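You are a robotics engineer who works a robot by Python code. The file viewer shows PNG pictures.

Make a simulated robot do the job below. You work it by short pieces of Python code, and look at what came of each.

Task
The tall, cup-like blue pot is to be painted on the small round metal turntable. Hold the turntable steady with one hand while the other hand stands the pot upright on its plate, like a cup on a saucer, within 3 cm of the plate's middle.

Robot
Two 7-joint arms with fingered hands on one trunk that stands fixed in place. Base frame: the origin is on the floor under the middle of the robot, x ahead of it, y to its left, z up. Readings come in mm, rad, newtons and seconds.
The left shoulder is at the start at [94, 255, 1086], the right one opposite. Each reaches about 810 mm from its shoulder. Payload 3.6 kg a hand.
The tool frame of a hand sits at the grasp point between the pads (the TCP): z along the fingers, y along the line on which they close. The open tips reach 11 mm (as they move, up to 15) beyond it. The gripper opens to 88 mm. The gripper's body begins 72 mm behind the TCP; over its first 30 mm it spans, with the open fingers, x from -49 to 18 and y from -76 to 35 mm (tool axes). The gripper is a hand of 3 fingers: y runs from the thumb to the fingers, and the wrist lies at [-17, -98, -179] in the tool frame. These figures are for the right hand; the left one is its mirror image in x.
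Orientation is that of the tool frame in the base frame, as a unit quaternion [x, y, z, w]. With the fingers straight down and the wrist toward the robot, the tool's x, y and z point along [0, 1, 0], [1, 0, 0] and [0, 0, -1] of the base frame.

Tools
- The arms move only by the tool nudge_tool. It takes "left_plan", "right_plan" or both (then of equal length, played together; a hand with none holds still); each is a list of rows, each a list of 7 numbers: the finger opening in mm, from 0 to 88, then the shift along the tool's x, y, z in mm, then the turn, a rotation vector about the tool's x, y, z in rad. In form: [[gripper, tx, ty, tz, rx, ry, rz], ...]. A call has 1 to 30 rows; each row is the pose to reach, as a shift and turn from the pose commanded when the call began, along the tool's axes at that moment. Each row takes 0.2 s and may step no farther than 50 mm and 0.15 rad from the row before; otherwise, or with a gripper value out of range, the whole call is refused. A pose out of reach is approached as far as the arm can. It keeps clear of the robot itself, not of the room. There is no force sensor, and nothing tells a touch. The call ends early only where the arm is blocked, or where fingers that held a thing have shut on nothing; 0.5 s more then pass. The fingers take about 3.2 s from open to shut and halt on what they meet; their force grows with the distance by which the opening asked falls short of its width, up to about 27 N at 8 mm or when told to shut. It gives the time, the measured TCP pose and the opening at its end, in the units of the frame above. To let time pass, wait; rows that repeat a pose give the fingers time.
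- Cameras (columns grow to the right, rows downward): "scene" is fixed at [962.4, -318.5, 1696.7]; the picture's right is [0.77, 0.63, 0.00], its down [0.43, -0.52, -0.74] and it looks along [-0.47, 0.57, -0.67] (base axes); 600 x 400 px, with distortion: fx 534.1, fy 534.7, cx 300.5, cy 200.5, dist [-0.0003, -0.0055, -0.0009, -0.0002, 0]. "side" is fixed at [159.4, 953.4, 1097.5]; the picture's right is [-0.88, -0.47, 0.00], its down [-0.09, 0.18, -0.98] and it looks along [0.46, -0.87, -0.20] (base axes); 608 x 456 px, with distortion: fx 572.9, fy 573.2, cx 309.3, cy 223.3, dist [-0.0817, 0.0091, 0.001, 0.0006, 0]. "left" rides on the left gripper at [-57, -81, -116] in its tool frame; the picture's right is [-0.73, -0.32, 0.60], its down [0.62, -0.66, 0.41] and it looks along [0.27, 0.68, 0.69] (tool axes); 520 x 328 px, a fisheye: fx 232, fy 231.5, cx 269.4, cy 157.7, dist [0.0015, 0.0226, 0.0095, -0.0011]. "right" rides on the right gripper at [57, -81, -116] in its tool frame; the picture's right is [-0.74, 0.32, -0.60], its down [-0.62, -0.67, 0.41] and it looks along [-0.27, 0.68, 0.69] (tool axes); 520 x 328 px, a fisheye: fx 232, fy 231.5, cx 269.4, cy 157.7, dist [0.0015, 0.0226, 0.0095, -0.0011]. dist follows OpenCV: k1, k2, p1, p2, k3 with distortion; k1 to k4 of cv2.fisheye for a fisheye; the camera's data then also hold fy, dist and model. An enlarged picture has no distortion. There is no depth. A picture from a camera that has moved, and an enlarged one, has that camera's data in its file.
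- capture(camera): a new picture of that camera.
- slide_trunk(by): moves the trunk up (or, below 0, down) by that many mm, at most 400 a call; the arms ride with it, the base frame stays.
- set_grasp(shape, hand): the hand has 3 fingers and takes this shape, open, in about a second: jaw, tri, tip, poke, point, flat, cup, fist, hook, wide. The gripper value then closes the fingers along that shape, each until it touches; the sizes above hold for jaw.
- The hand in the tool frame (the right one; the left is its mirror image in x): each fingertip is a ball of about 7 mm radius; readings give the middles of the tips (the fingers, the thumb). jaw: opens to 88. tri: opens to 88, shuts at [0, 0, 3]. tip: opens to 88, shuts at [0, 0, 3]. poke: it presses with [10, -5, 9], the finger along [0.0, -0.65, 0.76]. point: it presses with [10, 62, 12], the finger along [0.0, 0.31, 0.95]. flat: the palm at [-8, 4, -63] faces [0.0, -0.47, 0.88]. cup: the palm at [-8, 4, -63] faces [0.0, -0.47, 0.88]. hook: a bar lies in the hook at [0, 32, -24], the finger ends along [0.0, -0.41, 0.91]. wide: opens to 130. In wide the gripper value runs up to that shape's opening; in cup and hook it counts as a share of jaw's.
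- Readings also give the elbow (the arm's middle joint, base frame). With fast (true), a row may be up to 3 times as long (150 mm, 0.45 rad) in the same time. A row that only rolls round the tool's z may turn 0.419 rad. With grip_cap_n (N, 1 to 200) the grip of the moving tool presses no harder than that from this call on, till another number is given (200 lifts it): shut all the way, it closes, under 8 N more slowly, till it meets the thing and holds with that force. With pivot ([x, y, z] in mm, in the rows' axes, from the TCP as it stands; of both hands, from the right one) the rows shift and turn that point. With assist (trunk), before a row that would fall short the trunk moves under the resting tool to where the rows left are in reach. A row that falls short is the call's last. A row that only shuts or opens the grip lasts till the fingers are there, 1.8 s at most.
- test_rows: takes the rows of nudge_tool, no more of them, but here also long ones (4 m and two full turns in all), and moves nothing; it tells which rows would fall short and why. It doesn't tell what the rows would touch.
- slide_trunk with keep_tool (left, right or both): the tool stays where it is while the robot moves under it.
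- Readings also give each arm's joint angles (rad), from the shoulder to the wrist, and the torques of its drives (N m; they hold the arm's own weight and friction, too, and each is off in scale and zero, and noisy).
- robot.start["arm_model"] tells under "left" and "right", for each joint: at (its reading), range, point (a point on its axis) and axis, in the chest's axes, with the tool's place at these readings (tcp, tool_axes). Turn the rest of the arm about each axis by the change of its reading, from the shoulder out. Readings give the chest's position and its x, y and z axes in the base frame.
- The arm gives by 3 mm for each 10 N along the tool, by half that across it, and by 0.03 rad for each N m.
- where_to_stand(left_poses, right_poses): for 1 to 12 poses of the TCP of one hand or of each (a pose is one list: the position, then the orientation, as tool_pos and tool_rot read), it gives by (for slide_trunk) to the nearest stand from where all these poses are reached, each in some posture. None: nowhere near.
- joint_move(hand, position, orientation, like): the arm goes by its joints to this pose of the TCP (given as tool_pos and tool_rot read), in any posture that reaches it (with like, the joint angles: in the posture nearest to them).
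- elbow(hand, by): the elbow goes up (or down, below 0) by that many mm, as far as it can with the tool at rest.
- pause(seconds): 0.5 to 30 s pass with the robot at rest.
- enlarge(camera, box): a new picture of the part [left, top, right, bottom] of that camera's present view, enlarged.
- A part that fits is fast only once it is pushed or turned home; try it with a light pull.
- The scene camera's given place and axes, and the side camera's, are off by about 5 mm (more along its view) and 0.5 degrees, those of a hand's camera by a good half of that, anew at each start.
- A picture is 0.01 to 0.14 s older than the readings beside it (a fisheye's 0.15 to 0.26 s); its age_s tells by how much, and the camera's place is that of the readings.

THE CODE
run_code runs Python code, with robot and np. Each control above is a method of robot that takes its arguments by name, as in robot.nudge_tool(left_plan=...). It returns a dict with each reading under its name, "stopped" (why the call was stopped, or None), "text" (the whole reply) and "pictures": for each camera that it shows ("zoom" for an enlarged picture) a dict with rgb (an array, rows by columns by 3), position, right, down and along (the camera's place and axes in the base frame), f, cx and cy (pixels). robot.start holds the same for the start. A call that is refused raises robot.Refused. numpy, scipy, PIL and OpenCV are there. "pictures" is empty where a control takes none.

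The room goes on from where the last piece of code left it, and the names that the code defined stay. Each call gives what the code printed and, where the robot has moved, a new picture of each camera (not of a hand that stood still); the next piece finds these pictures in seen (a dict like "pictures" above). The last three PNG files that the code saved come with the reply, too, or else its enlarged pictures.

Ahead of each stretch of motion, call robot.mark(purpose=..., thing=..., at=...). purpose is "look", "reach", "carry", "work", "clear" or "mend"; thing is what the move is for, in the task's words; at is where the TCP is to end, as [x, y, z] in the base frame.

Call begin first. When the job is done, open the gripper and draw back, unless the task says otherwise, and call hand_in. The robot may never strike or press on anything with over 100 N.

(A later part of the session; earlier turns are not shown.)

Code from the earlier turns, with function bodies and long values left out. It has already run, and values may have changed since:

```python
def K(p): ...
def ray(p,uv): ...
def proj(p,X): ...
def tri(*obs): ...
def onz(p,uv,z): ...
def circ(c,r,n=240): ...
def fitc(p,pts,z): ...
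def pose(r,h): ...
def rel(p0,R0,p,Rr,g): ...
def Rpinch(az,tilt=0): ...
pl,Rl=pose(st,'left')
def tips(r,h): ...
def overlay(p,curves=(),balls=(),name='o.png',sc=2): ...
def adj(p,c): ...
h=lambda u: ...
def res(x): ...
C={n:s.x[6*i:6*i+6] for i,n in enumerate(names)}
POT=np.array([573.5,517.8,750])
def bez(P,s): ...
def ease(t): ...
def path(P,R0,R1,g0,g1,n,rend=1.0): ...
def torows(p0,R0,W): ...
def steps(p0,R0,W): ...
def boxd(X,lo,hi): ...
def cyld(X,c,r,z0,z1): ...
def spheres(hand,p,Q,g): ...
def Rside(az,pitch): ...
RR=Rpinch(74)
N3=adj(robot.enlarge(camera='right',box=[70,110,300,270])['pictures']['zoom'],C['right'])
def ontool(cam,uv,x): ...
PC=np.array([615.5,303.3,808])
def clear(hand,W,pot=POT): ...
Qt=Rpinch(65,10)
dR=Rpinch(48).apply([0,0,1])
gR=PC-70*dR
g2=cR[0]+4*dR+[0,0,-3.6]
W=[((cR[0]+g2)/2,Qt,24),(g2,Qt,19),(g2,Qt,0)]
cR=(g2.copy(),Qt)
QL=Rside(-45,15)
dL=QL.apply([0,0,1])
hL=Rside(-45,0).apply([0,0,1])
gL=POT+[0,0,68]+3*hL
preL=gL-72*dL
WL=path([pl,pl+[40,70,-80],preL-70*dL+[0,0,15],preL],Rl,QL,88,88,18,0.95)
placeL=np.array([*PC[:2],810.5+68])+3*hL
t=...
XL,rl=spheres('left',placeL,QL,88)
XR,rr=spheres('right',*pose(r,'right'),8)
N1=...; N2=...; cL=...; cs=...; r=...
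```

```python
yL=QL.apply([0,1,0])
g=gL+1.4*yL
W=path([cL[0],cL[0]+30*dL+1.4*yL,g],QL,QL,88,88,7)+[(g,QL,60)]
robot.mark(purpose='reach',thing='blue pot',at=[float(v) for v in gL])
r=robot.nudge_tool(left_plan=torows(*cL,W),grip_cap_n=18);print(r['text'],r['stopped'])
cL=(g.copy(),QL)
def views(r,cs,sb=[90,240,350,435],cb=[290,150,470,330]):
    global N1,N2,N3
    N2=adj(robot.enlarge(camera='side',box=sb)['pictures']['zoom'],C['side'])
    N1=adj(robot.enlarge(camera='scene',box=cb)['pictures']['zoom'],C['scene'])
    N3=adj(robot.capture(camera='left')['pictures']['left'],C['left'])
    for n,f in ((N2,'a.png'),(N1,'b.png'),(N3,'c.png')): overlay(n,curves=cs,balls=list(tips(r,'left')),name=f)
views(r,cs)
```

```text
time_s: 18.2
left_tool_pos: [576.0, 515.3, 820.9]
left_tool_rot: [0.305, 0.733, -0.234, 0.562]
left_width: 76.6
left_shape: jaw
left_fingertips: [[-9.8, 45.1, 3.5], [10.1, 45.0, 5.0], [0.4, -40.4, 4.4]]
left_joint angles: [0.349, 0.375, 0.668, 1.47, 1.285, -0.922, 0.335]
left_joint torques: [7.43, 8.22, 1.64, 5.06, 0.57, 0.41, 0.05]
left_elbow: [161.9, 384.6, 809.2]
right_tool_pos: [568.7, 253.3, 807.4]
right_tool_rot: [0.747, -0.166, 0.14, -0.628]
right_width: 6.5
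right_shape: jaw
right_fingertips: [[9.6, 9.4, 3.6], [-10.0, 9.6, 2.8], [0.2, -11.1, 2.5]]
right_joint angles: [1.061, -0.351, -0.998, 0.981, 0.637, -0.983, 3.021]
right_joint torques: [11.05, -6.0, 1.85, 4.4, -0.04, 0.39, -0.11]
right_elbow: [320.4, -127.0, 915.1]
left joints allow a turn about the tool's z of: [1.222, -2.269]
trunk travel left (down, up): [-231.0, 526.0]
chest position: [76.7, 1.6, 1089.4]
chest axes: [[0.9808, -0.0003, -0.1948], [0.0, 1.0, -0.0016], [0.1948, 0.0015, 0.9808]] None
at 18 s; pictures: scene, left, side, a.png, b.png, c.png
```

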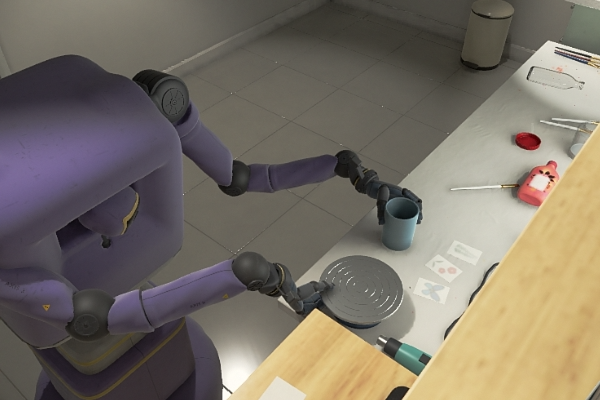

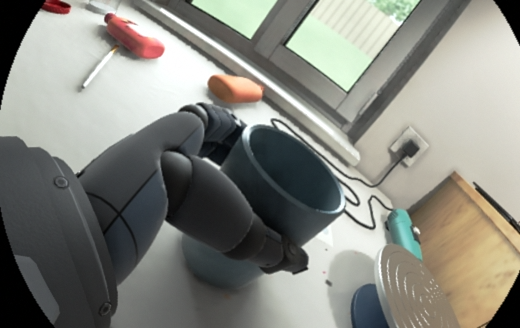

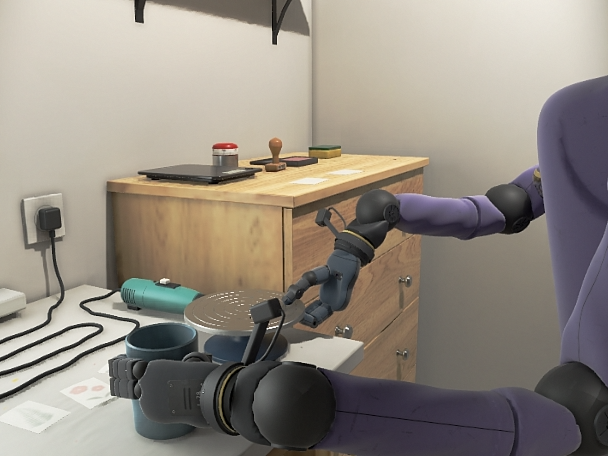

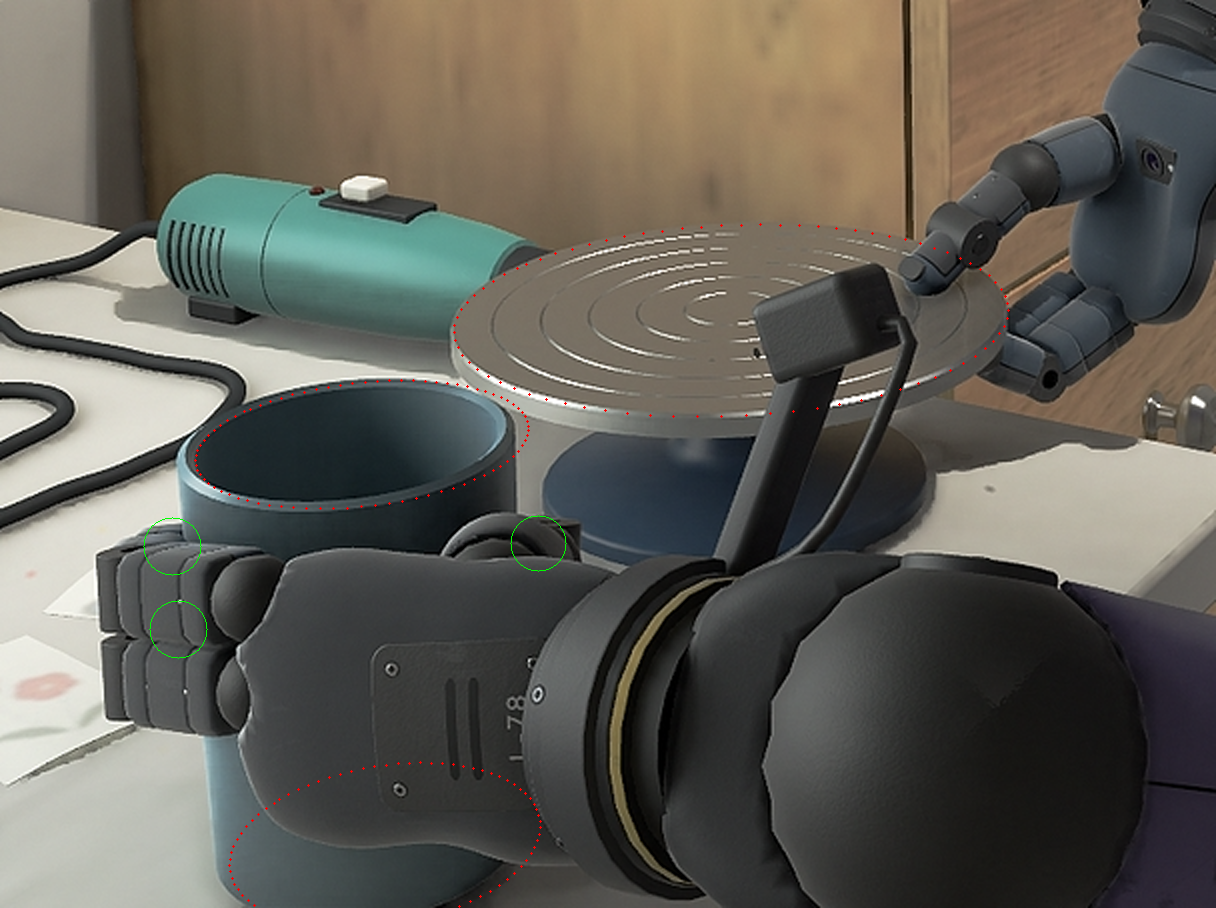

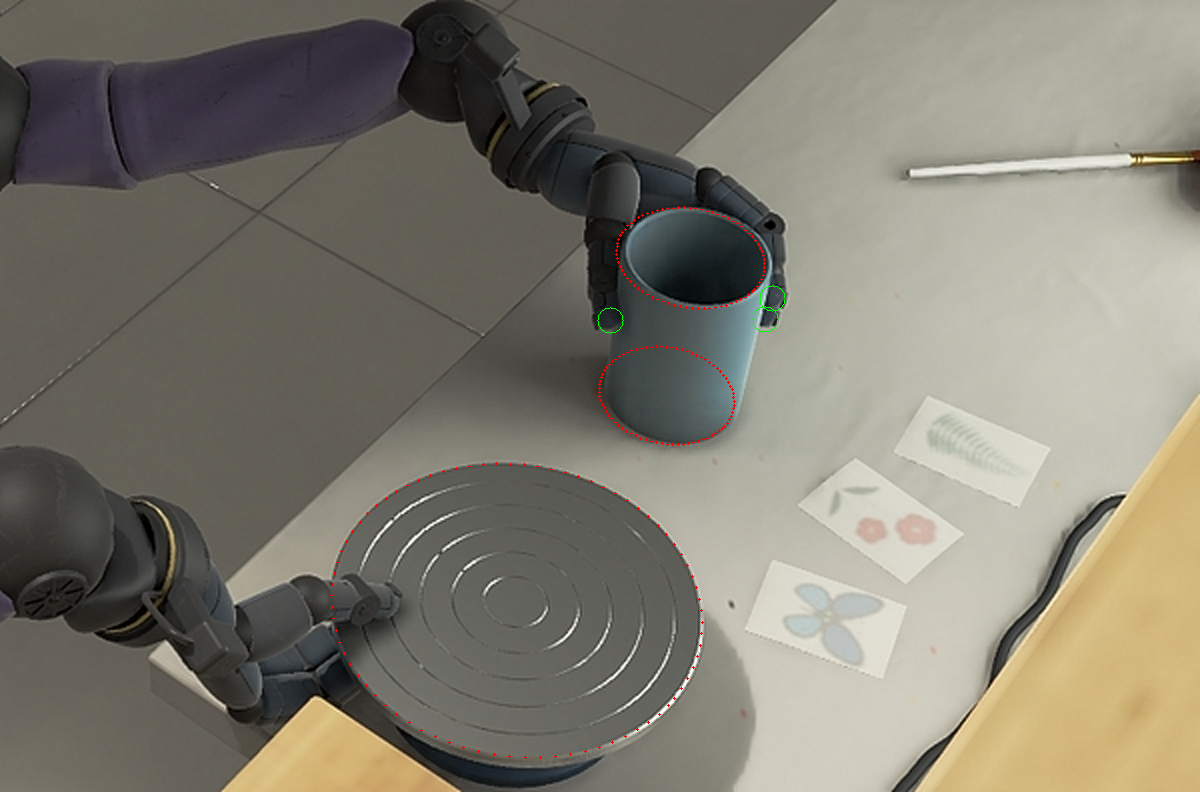

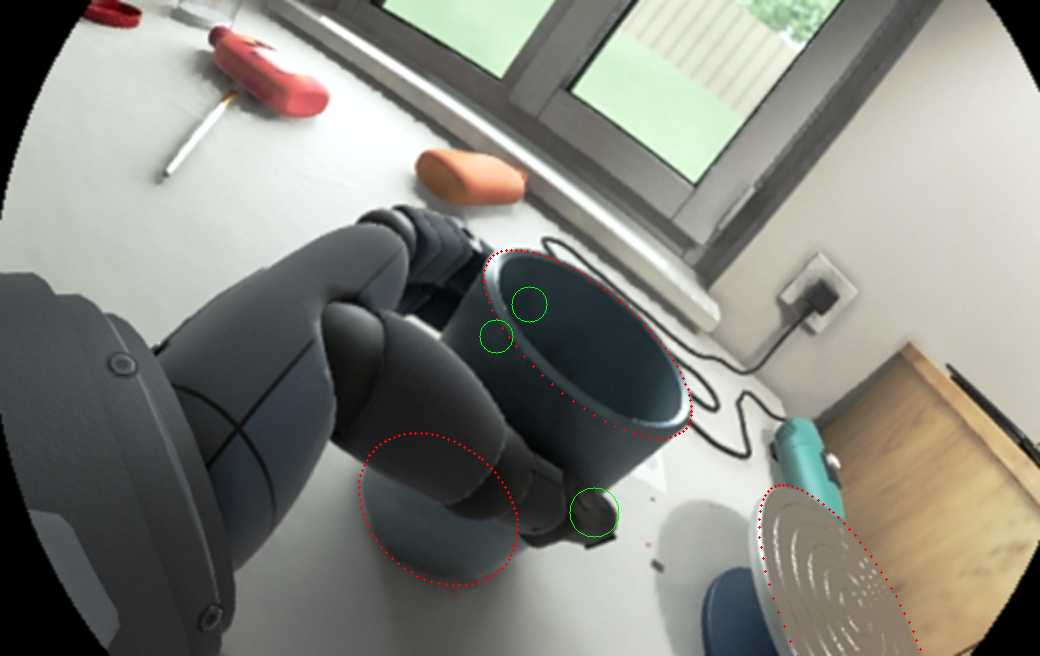

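```python
POT2=np.array([576.0,520.0,750])
pG,QG=pose(r,'left')
delta=np.array([PC[0]-POT2[0],PC[1]-POT2[1],60.5])
hov=cL[0]+delta+[0,0,14]
W=path([cL[0],cL[0]+[0,0,125],hov+[-8,45,45],hov],QL,QL,60,60,16)
print(steps(*cL,W))
for p,_,_ in W:
    b=POT2+p-cL[0];print(round(np.linalg.norm(b[:2]-PC[:2])-126),round(b[2]-810.5),end=' | ')
t=robot.test_rows(left_plan=torows(*cL,W))['text'];print(t)
if t.startswith('every row'):
    robot.mark(purpose='carry',thing='blue pot',at=[float(v) for v in pG+delta])
    r=robot.nudge_tool(left_plan=torows(*cL,W));print(r['text'],r['stopped'],hov)
    cL=(hov.copy(),QL)
    p,Q=pose(r,'left');T=lambda X:p+(Q*QG.inv()).apply(X-pG)
    print('pot bottom',T(POT2))
    cs=[circ([*PC[:2],810.5],87.5),T(circ(POT2,37)),T(circ(POT2+[0,0,105],38.3))]
    views(r,cs,sb=[160,200,360,370],cb=[290,200,430,330])
```

```text
(np.float64(28.1), 0.0)
94 -56 | 93 -45 | 90 -29 | 83 -11 | 70 7 | 51 22 | 28 33 | 1 40 | -27 43 | -54 42 | -77 38 | -96 32 | -110 25 | -119 20 | -124 16 | -126 14 | every row is in reach
left fingertips at the last pose, as now bent (base frame): [[652.0, 326.0, 904.0], [648.0, 329.0, 884.0], [589.0, 267.0, 894.0]]
time_s: 21.9
left_tool_pos: [614.6, 298.6, 895.7]
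left_tool_rot: [0.304, 0.733, -0.234, 0.561]
left_width: 76.1
left_shape: jaw
left_fingertips: [[-9.9, 44.1, 5.1], [9.3, 43.6, 4.0], [-1.3, -42.3, 2.8]]
left_joint angles: [0.332, 0.227, 0.169, 2.004, 0.494, -0.826, 1.192]
left_joint torques: [9.25, 2.9, 2.05, 6.95, 0.32, 1.23, 0.14]
left_elbow: [162.3, 331.2, 790.1]
right_tool_pos: [568.6, 253.5, 807.4]
right_tool_rot: [0.747, -0.166, 0.14, -0.628]
right_width: 6.4
right_shape: jaw
right_fingertips: [[9.6, 9.4, 3.6], [-10.0, 9.6, 2.8], [0.2, -11.1, 2.5]]
right_joint angles: [1.061, -0.351, -0.998, 0.984, 0.635, -0.984, 3.023]
right_joint torques: [11.51, -6.01, 1.89, 4.4, -0.08, 0.36, -0.1]
right_elbow: [320.2, -123.3, 916.3]
left joints allow a turn about the tool's z of: [5.76, -2.269]
trunk travel left (down, up): [-231.0, 526.0]
chest position: [77.2, 1.3, 1088.9]
chest axes: [[0.9807, -0.0003, -0.1955], [0.0, 1.0, -0.0013], [0.1955, 0.0013, 0.9807]] None [616.11126984 299.96862915 892.5       ]
pot bottom [614.45821149 303.26348778 824.7977308 ]
at 22 s; pictures: scene, left, side, a.png, b.png, c.png
```

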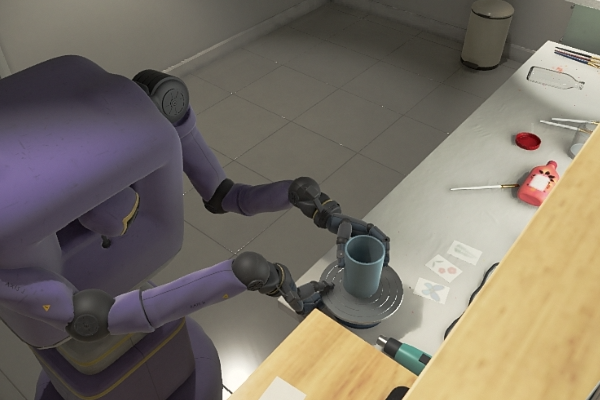

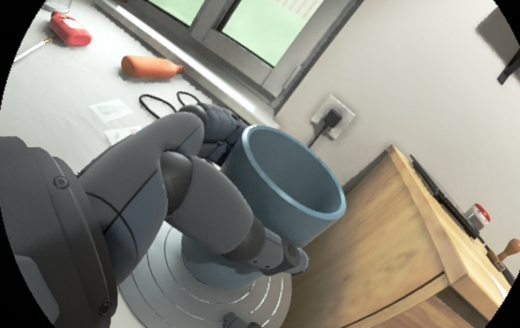

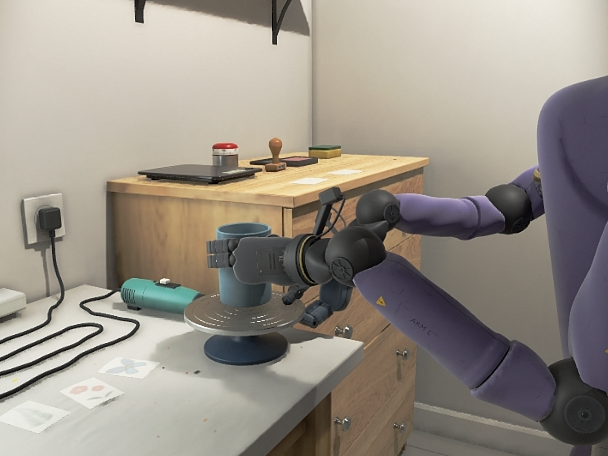

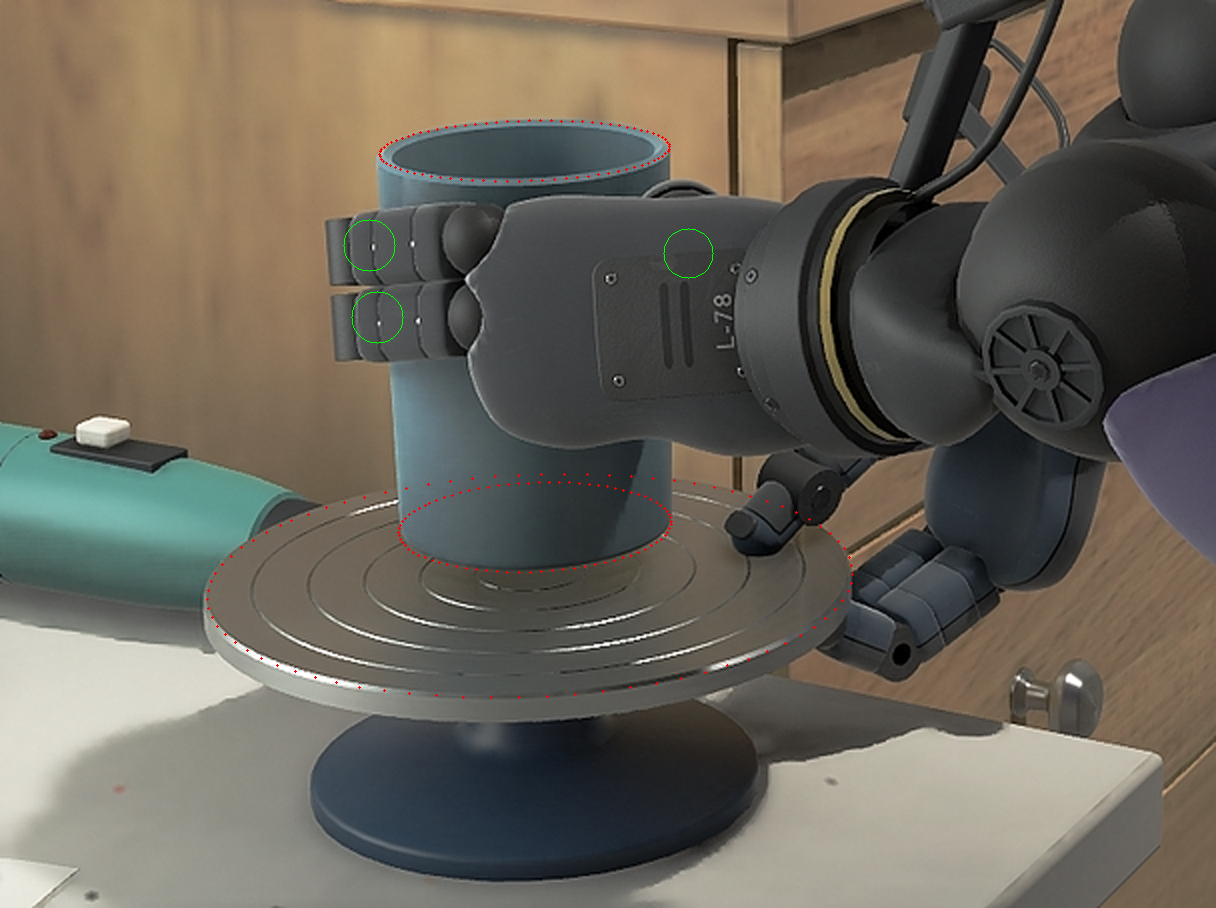

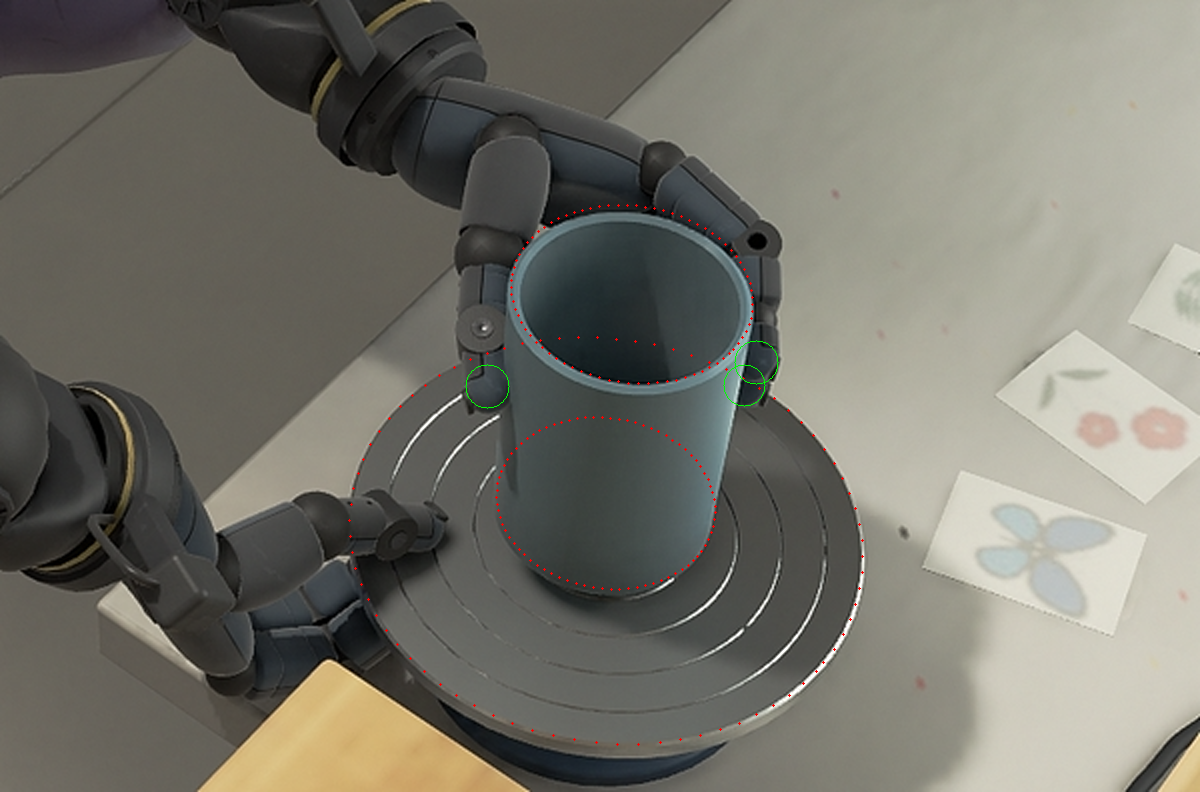

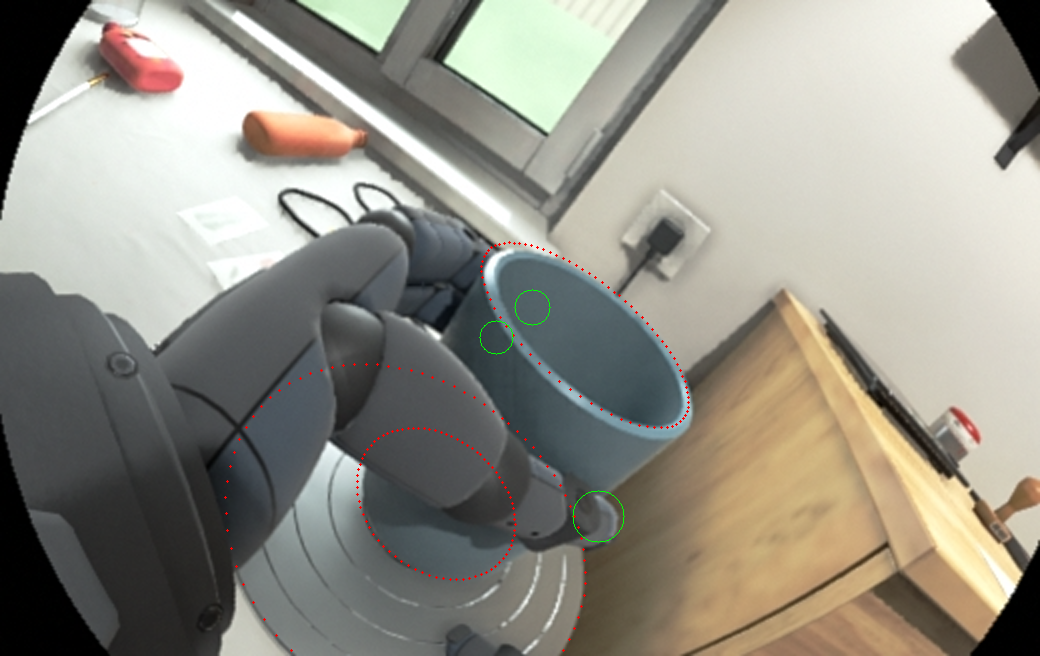

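```python
dn=cL[0]+[0.5,1,-15]
W=path([cL[0],dn],QL,QL,60,60,5)
robot.mark(purpose='carry',thing='blue pot',at=[float(v) for v in pG+delta])
r=robot.nudge_tool(left_plan=torows(*cL,W));print(r['text'],r['stopped'],dn)
cL=(dn.copy(),QL)
cs=[circ([*PC[:2],810.5],87.5),circ([*PC[:2],810.5],37),circ([*PC[:2],915.5],38.3)]
views(r,cs,sb=[160,200,360,370],cb=[290,200,430,330])
```

```text
time_s: 23.1
left_tool_pos: [614.3, 298.8, 883.1]
left_tool_rot: [0.305, 0.732, -0.232, 0.563]
left_width: 76.1
left_shape: jaw
left_fingertips: [[-9.9, 44.1, 5.1], [9.3, 43.6, 4.0], [-1.3, -42.3, 2.8]]
left_joint angles: [0.309, 0.227, 0.166, 1.976, 0.511, -0.771, 1.168]
left_joint torques: [6.61, 3.88, 1.35, 3.86, 0.07, 0.19, -0.03]
left_elbow: [156.3, 328.8, 789.1]
right_tool_pos: [568.7, 253.2, 807.4]
right_tool_rot: [0.747, -0.166, 0.14, -0.628]
right_width: 6.3
right_shape: jaw
right_fingertips: [[9.6, 9.4, 3.6], [-10.0, 9.6, 2.8], [0.2, -11.1, 2.5]]
right_joint angles: [1.063, -0.351, -0.998, 0.981, 0.635, -0.983, 3.021]
right_joint torques: [11.74, -6.94, 1.79, 4.01, 0.08, 0.4, -0.18]
right_elbow: [320.2, -123.3, 916.3]
left joints allow a turn about the tool's z of: [5.76, -2.269]
trunk travel left (down, up): [-231.0, 526.0]
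chest position: [77.4, 1.4, 1090.2]
chest axes: [[0.9808, -0.0002, -0.1949], [0.0, 1.0, -0.001], [0.1949, 0.001, 0.9808]] None [616.61126984 300.96862915 877.5       ]
at 23 s; pictures: scene, left, side, a.png, b.png, c.png
```

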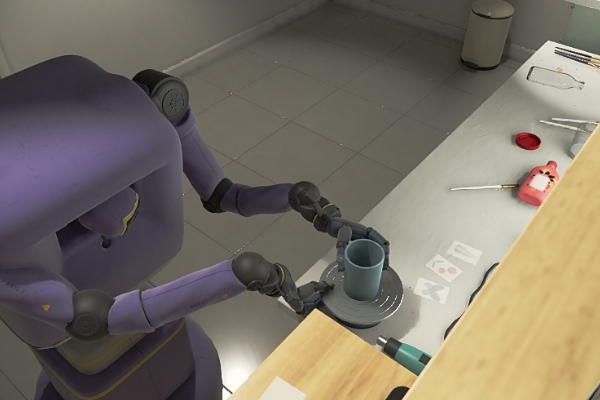

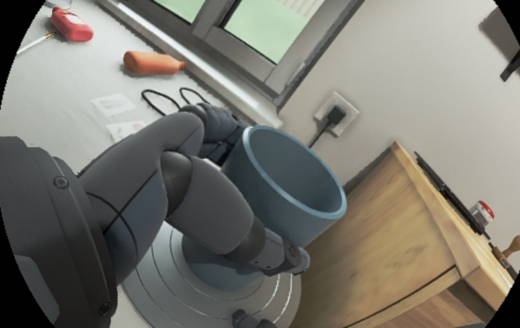

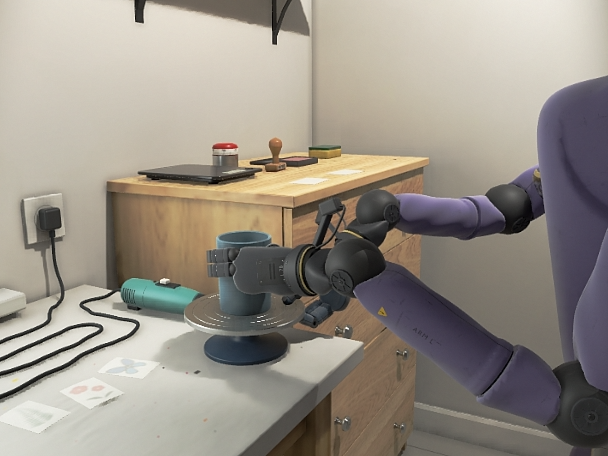

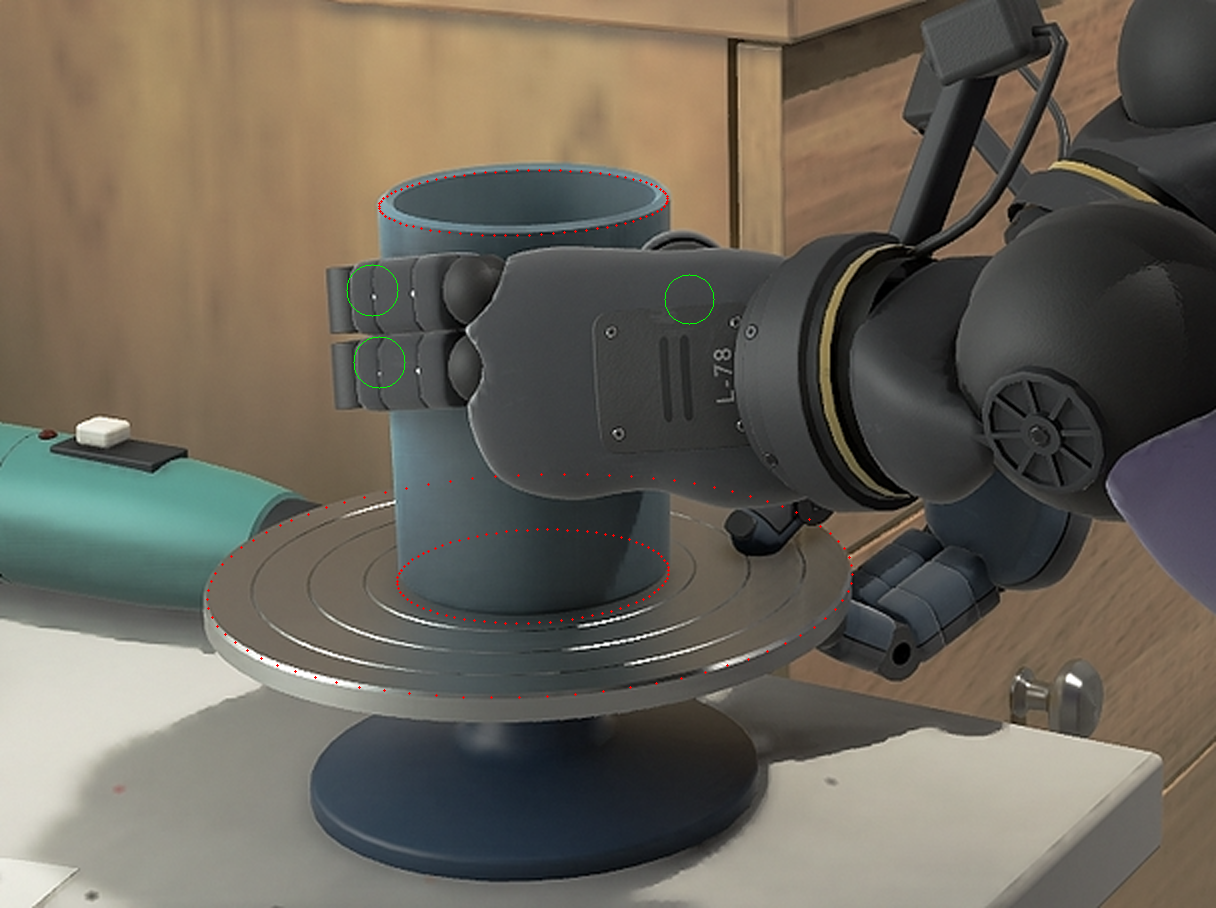

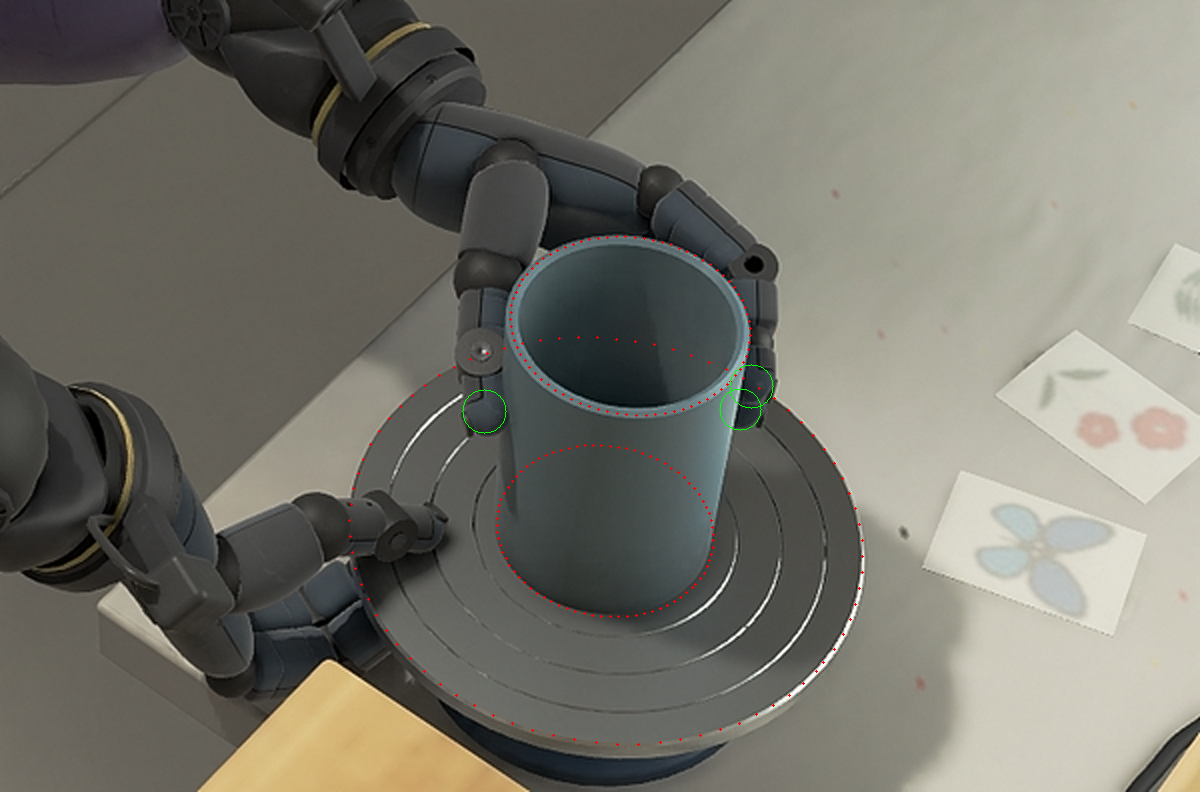

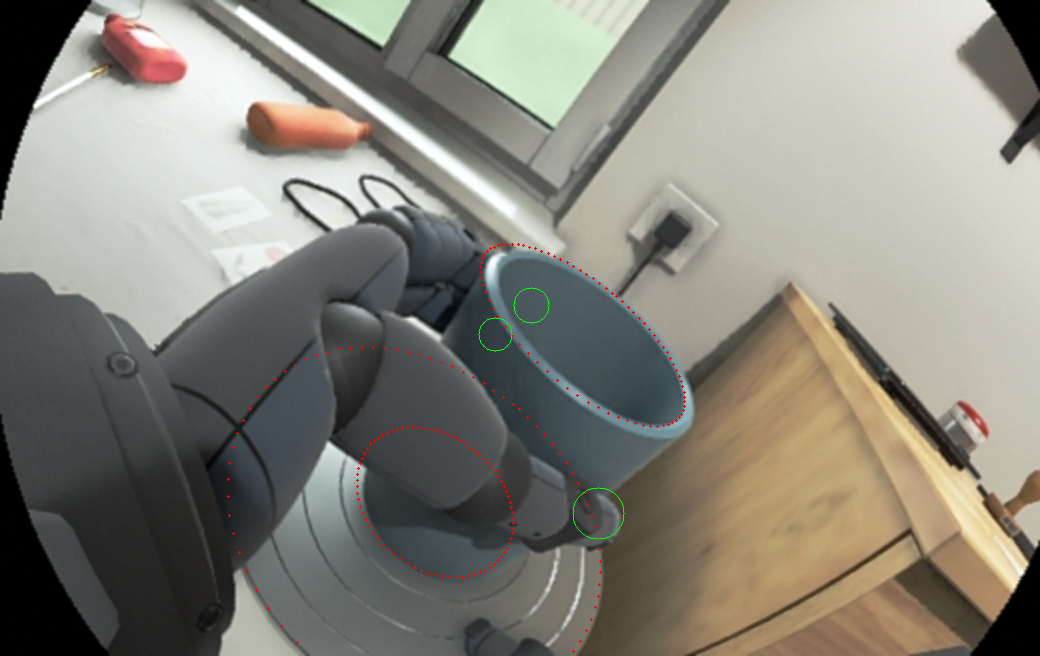

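```python
out=cL[0]-150*dL+[0,0,25]
W=[(cL[0],QL,88)]+path([cL[0],cL[0]-70*dL,cL[0]-110*dL,out],QL,QL,88,88,10)
t=robot.test_rows(left_plan=torows(*cL,W))['text'];print(t)
if t.startswith('every row'):
    robot.mark(purpose='clear',thing='blue pot',at=[float(v) for v in out])
    r=robot.nudge_tool(left_plan=torows(*cL,W));print(r['text'],r['stopped'])
    cL=(out.copy(),QL)
    views(r,cs,sb=[160,200,360,370],cb=[290,200,430,330])
```

```text
every row is in reach
left fingertips at the last pose, as now bent (base frame): [[549.0, 428.0, 952.0], [545.0, 432.0, 933.0], [486.0, 370.0, 944.0]]
time_s: 26.7
left_tool_pos: [513.1, 403.1, 944.1]
left_tool_rot: [0.304, 0.734, -0.232, 0.561]
left_width: 84.2
left_shape: jaw
left_fingertips: [[-9.9, 49.8, 3.1], [10.4, 50.6, 3.0], [0.4, -52.2, 0.6]]
left_joint angles: [0.033, 0.501, 0.548, 2.222, 0.937, -0.892, 1.185]
left_joint torques: [4.09, 7.59, 3.16, 4.47, 0.22, 0.71, 0.06]
left_elbow: [79.1, 417.9, 821.1]
right_tool_pos: [568.7, 253.4, 807.4]
right_tool_rot: [0.748, -0.166, 0.141, -0.628]
right_width: 7.3
right_shape: jaw
right_fingertips: [[9.6, 9.4, 3.6], [-10.0, 9.6, 2.8], [0.2, -11.1, 2.5]]
right_joint angles: [1.063, -0.351, -0.998, 0.981, 0.637, -0.983, 3.021]
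right_joint torques: [11.38, -6.37, 1.93, 4.34, -0.05, 0.41, -0.11]
right_elbow: [320.6, -123.9, 914.3]
left joints allow a turn about the tool's z of: [0.349, -2.094]
trunk travel left (down, up): [-231.0, 526.0]
chest position: [78.3, 1.7, 1089.4]
chest axes: [[0.9808, -0.0003, -0.1949], [0.0, 1.0, -0.0016], [0.1949, 0.0015, 0.9808]] None
at 27 s; pictures: scene, left, side, a.png, b.png, c.png
```

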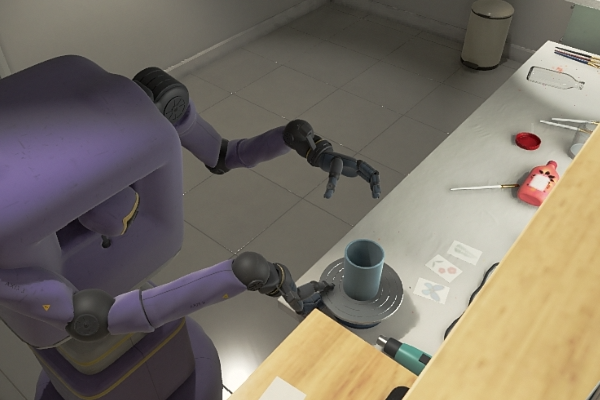

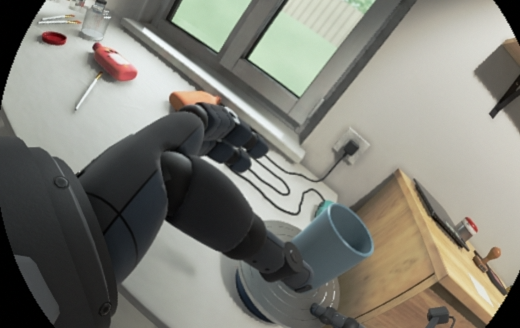

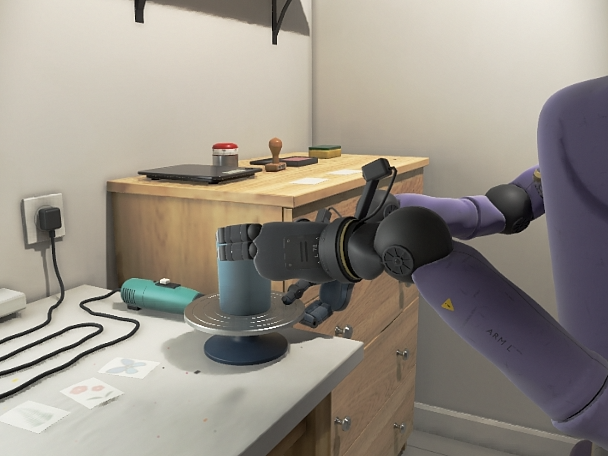

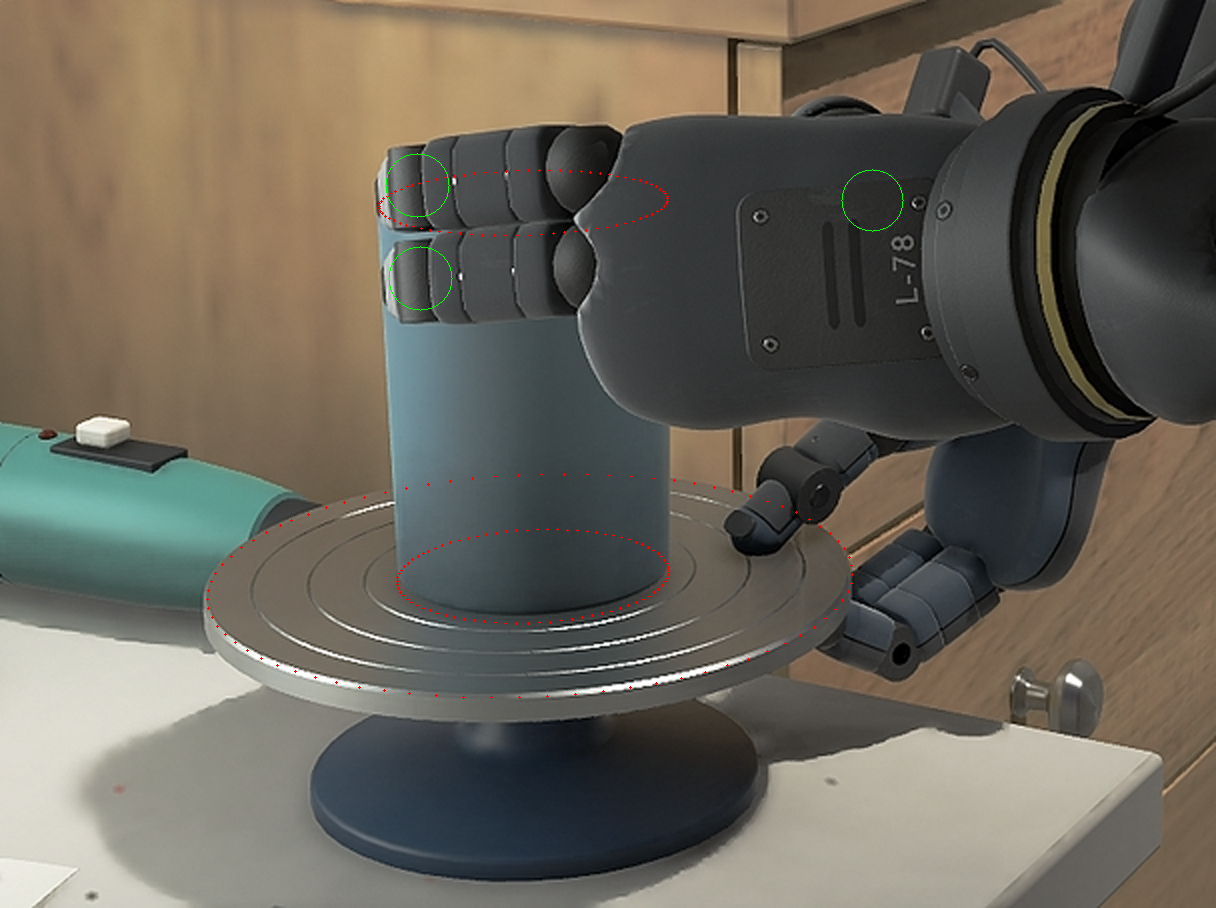

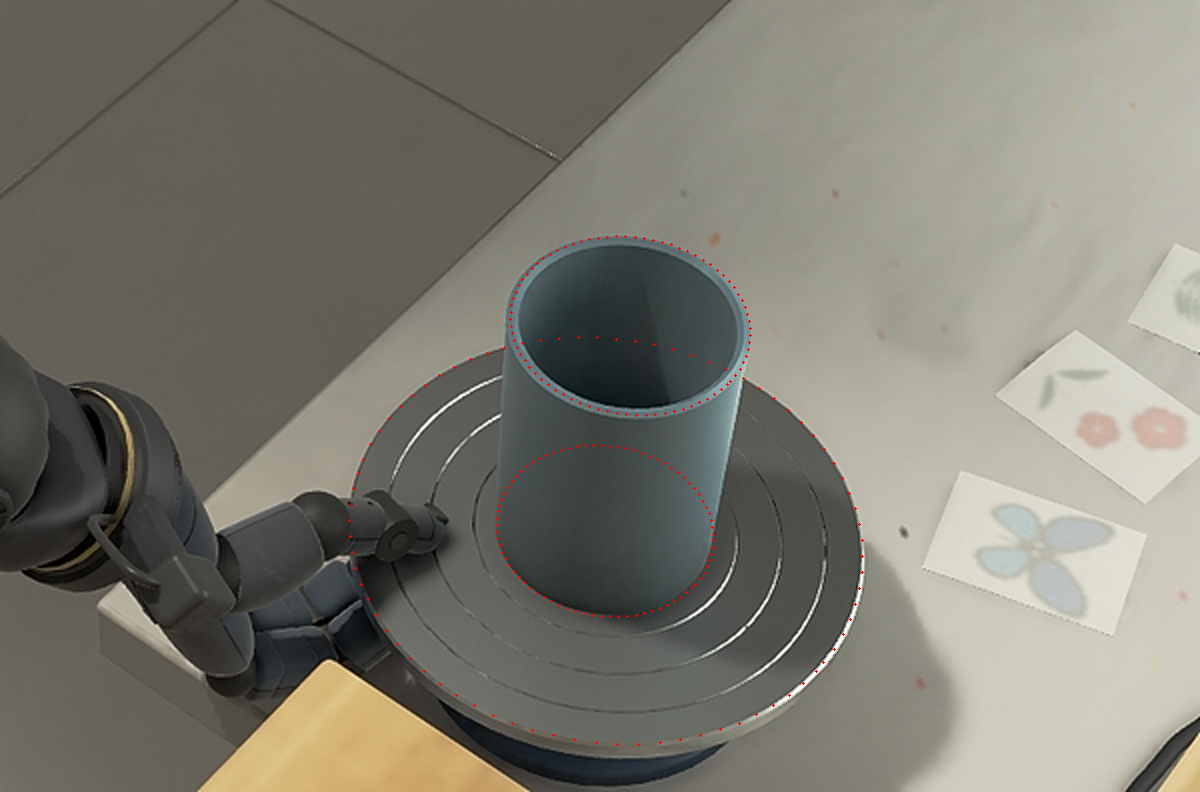

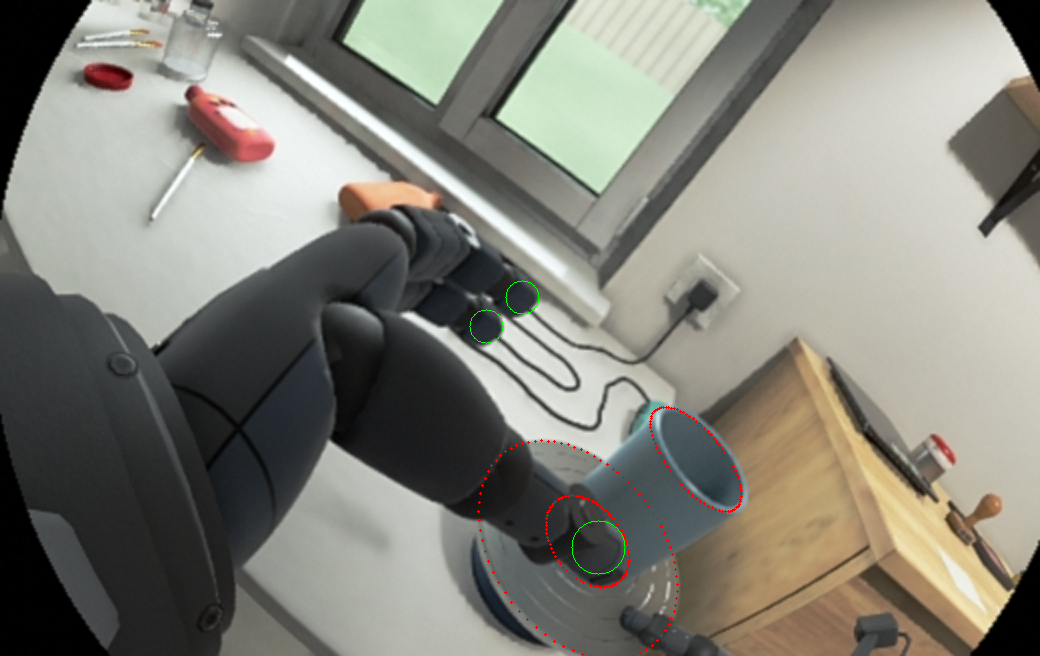

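```python
outR=np.array([495.,135,850])
W0=path([cR[0],cR[0]-50*dR+[0,0,1],[515,175,808],outR],Qt,Rpinch(72,10),26,26,12)
gs=[26,26,26,26,26,30,35,40,45,50,55,60]
W=[(cR[0],Qt,26)]+[(p,Q,g_) for (p,Q,_),g_ in zip(W0,gs)]
print(steps(*cR,W),clear('right',[(p+[-2.5,-1,3],Q,g_) for p,Q,g_ in W],pot=np.array([*PC[:2],810.5])))
t=robot.test_rows(right_plan=torows(*cR,W))['text'];print(t)
if t.startswith('every row'):
    robot.mark(purpose='clear',thing='small round metal turntable',at=[float(v) for v in outR])
    r=robot.nudge_tool(right_plan=torows(*cR,W));print(r['text'],r['stopped'])
    cR=(outR.copy(),Rpinch(72,10))
    views(r,cs,sb=[160,200,360,370],cb=[290,200,430,330])
    overlay(adj(robot.capture(camera='right')['pictures']['right'],C['right']),curves=cs,name='c.png')
```

```text
(np.float64(18.3), 0.015) {'table': 10.7, 'dresser': 25.7, 'knob': 121.8, 'plate': 7.7, 'pot': 16.8}
every row is in reach
right fingertips at the last pose, as now bent (base frame): [[503.0, 133.0, 842.0], [484.0, 139.0, 842.0], [495.0, 138.0, 863.0]]
time_s: 30.6
left_tool_pos: [513.4, 403.4, 944.0]
left_tool_rot: [0.304, 0.734, -0.233, 0.561]
left_width: 84.2
left_shape: jaw
left_fingertips: [[-9.9, 49.8, 3.1], [10.4, 50.6, 3.0], [0.4, -52.2, 0.6]]
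left_joint angles: [0.028, 0.51, 0.545, 2.218, 0.939, -0.881, 1.192]
left_joint torques: [4.11, 7.23, 3.5, 4.88, 0.21, 0.74, 0.09]
left_elbow: [72.8, 421.8, 821.6]
right_tool_pos: [493.3, 133.7, 853.1]
right_tool_rot: [0.757, -0.122, 0.102, -0.634]
right_width: 58.4
right_shape: jaw
right_fingertips: [[10.2, 37.2, 2.5], [-10.6, 37.1, 3.5], [-0.5, -37.3, 1.7]]
right_joint angles: [0.845, 0.012, -0.888, 1.782, 0.689, -1.388, 3.026]
right_joint torques: [10.63, -3.8, 2.8, 3.99, 0.1, 0.52, -0.14]
right_elbow: [296.7, -236.7, 849.3]
right joints allow a turn about the tool's z of: [0.524, -2.443]
trunk travel left (down, up): [-231.0, 526.0]
chest position: [78.1, 1.3, 1089.6]
chest axes: [[0.9809, -0.0003, -0.1947], [0.0, 1.0, -0.0012], [0.1947, 0.0011, 0.9809]] None
at 31 s; pictures: scene, right, side, a.png, b.png, c.png
```

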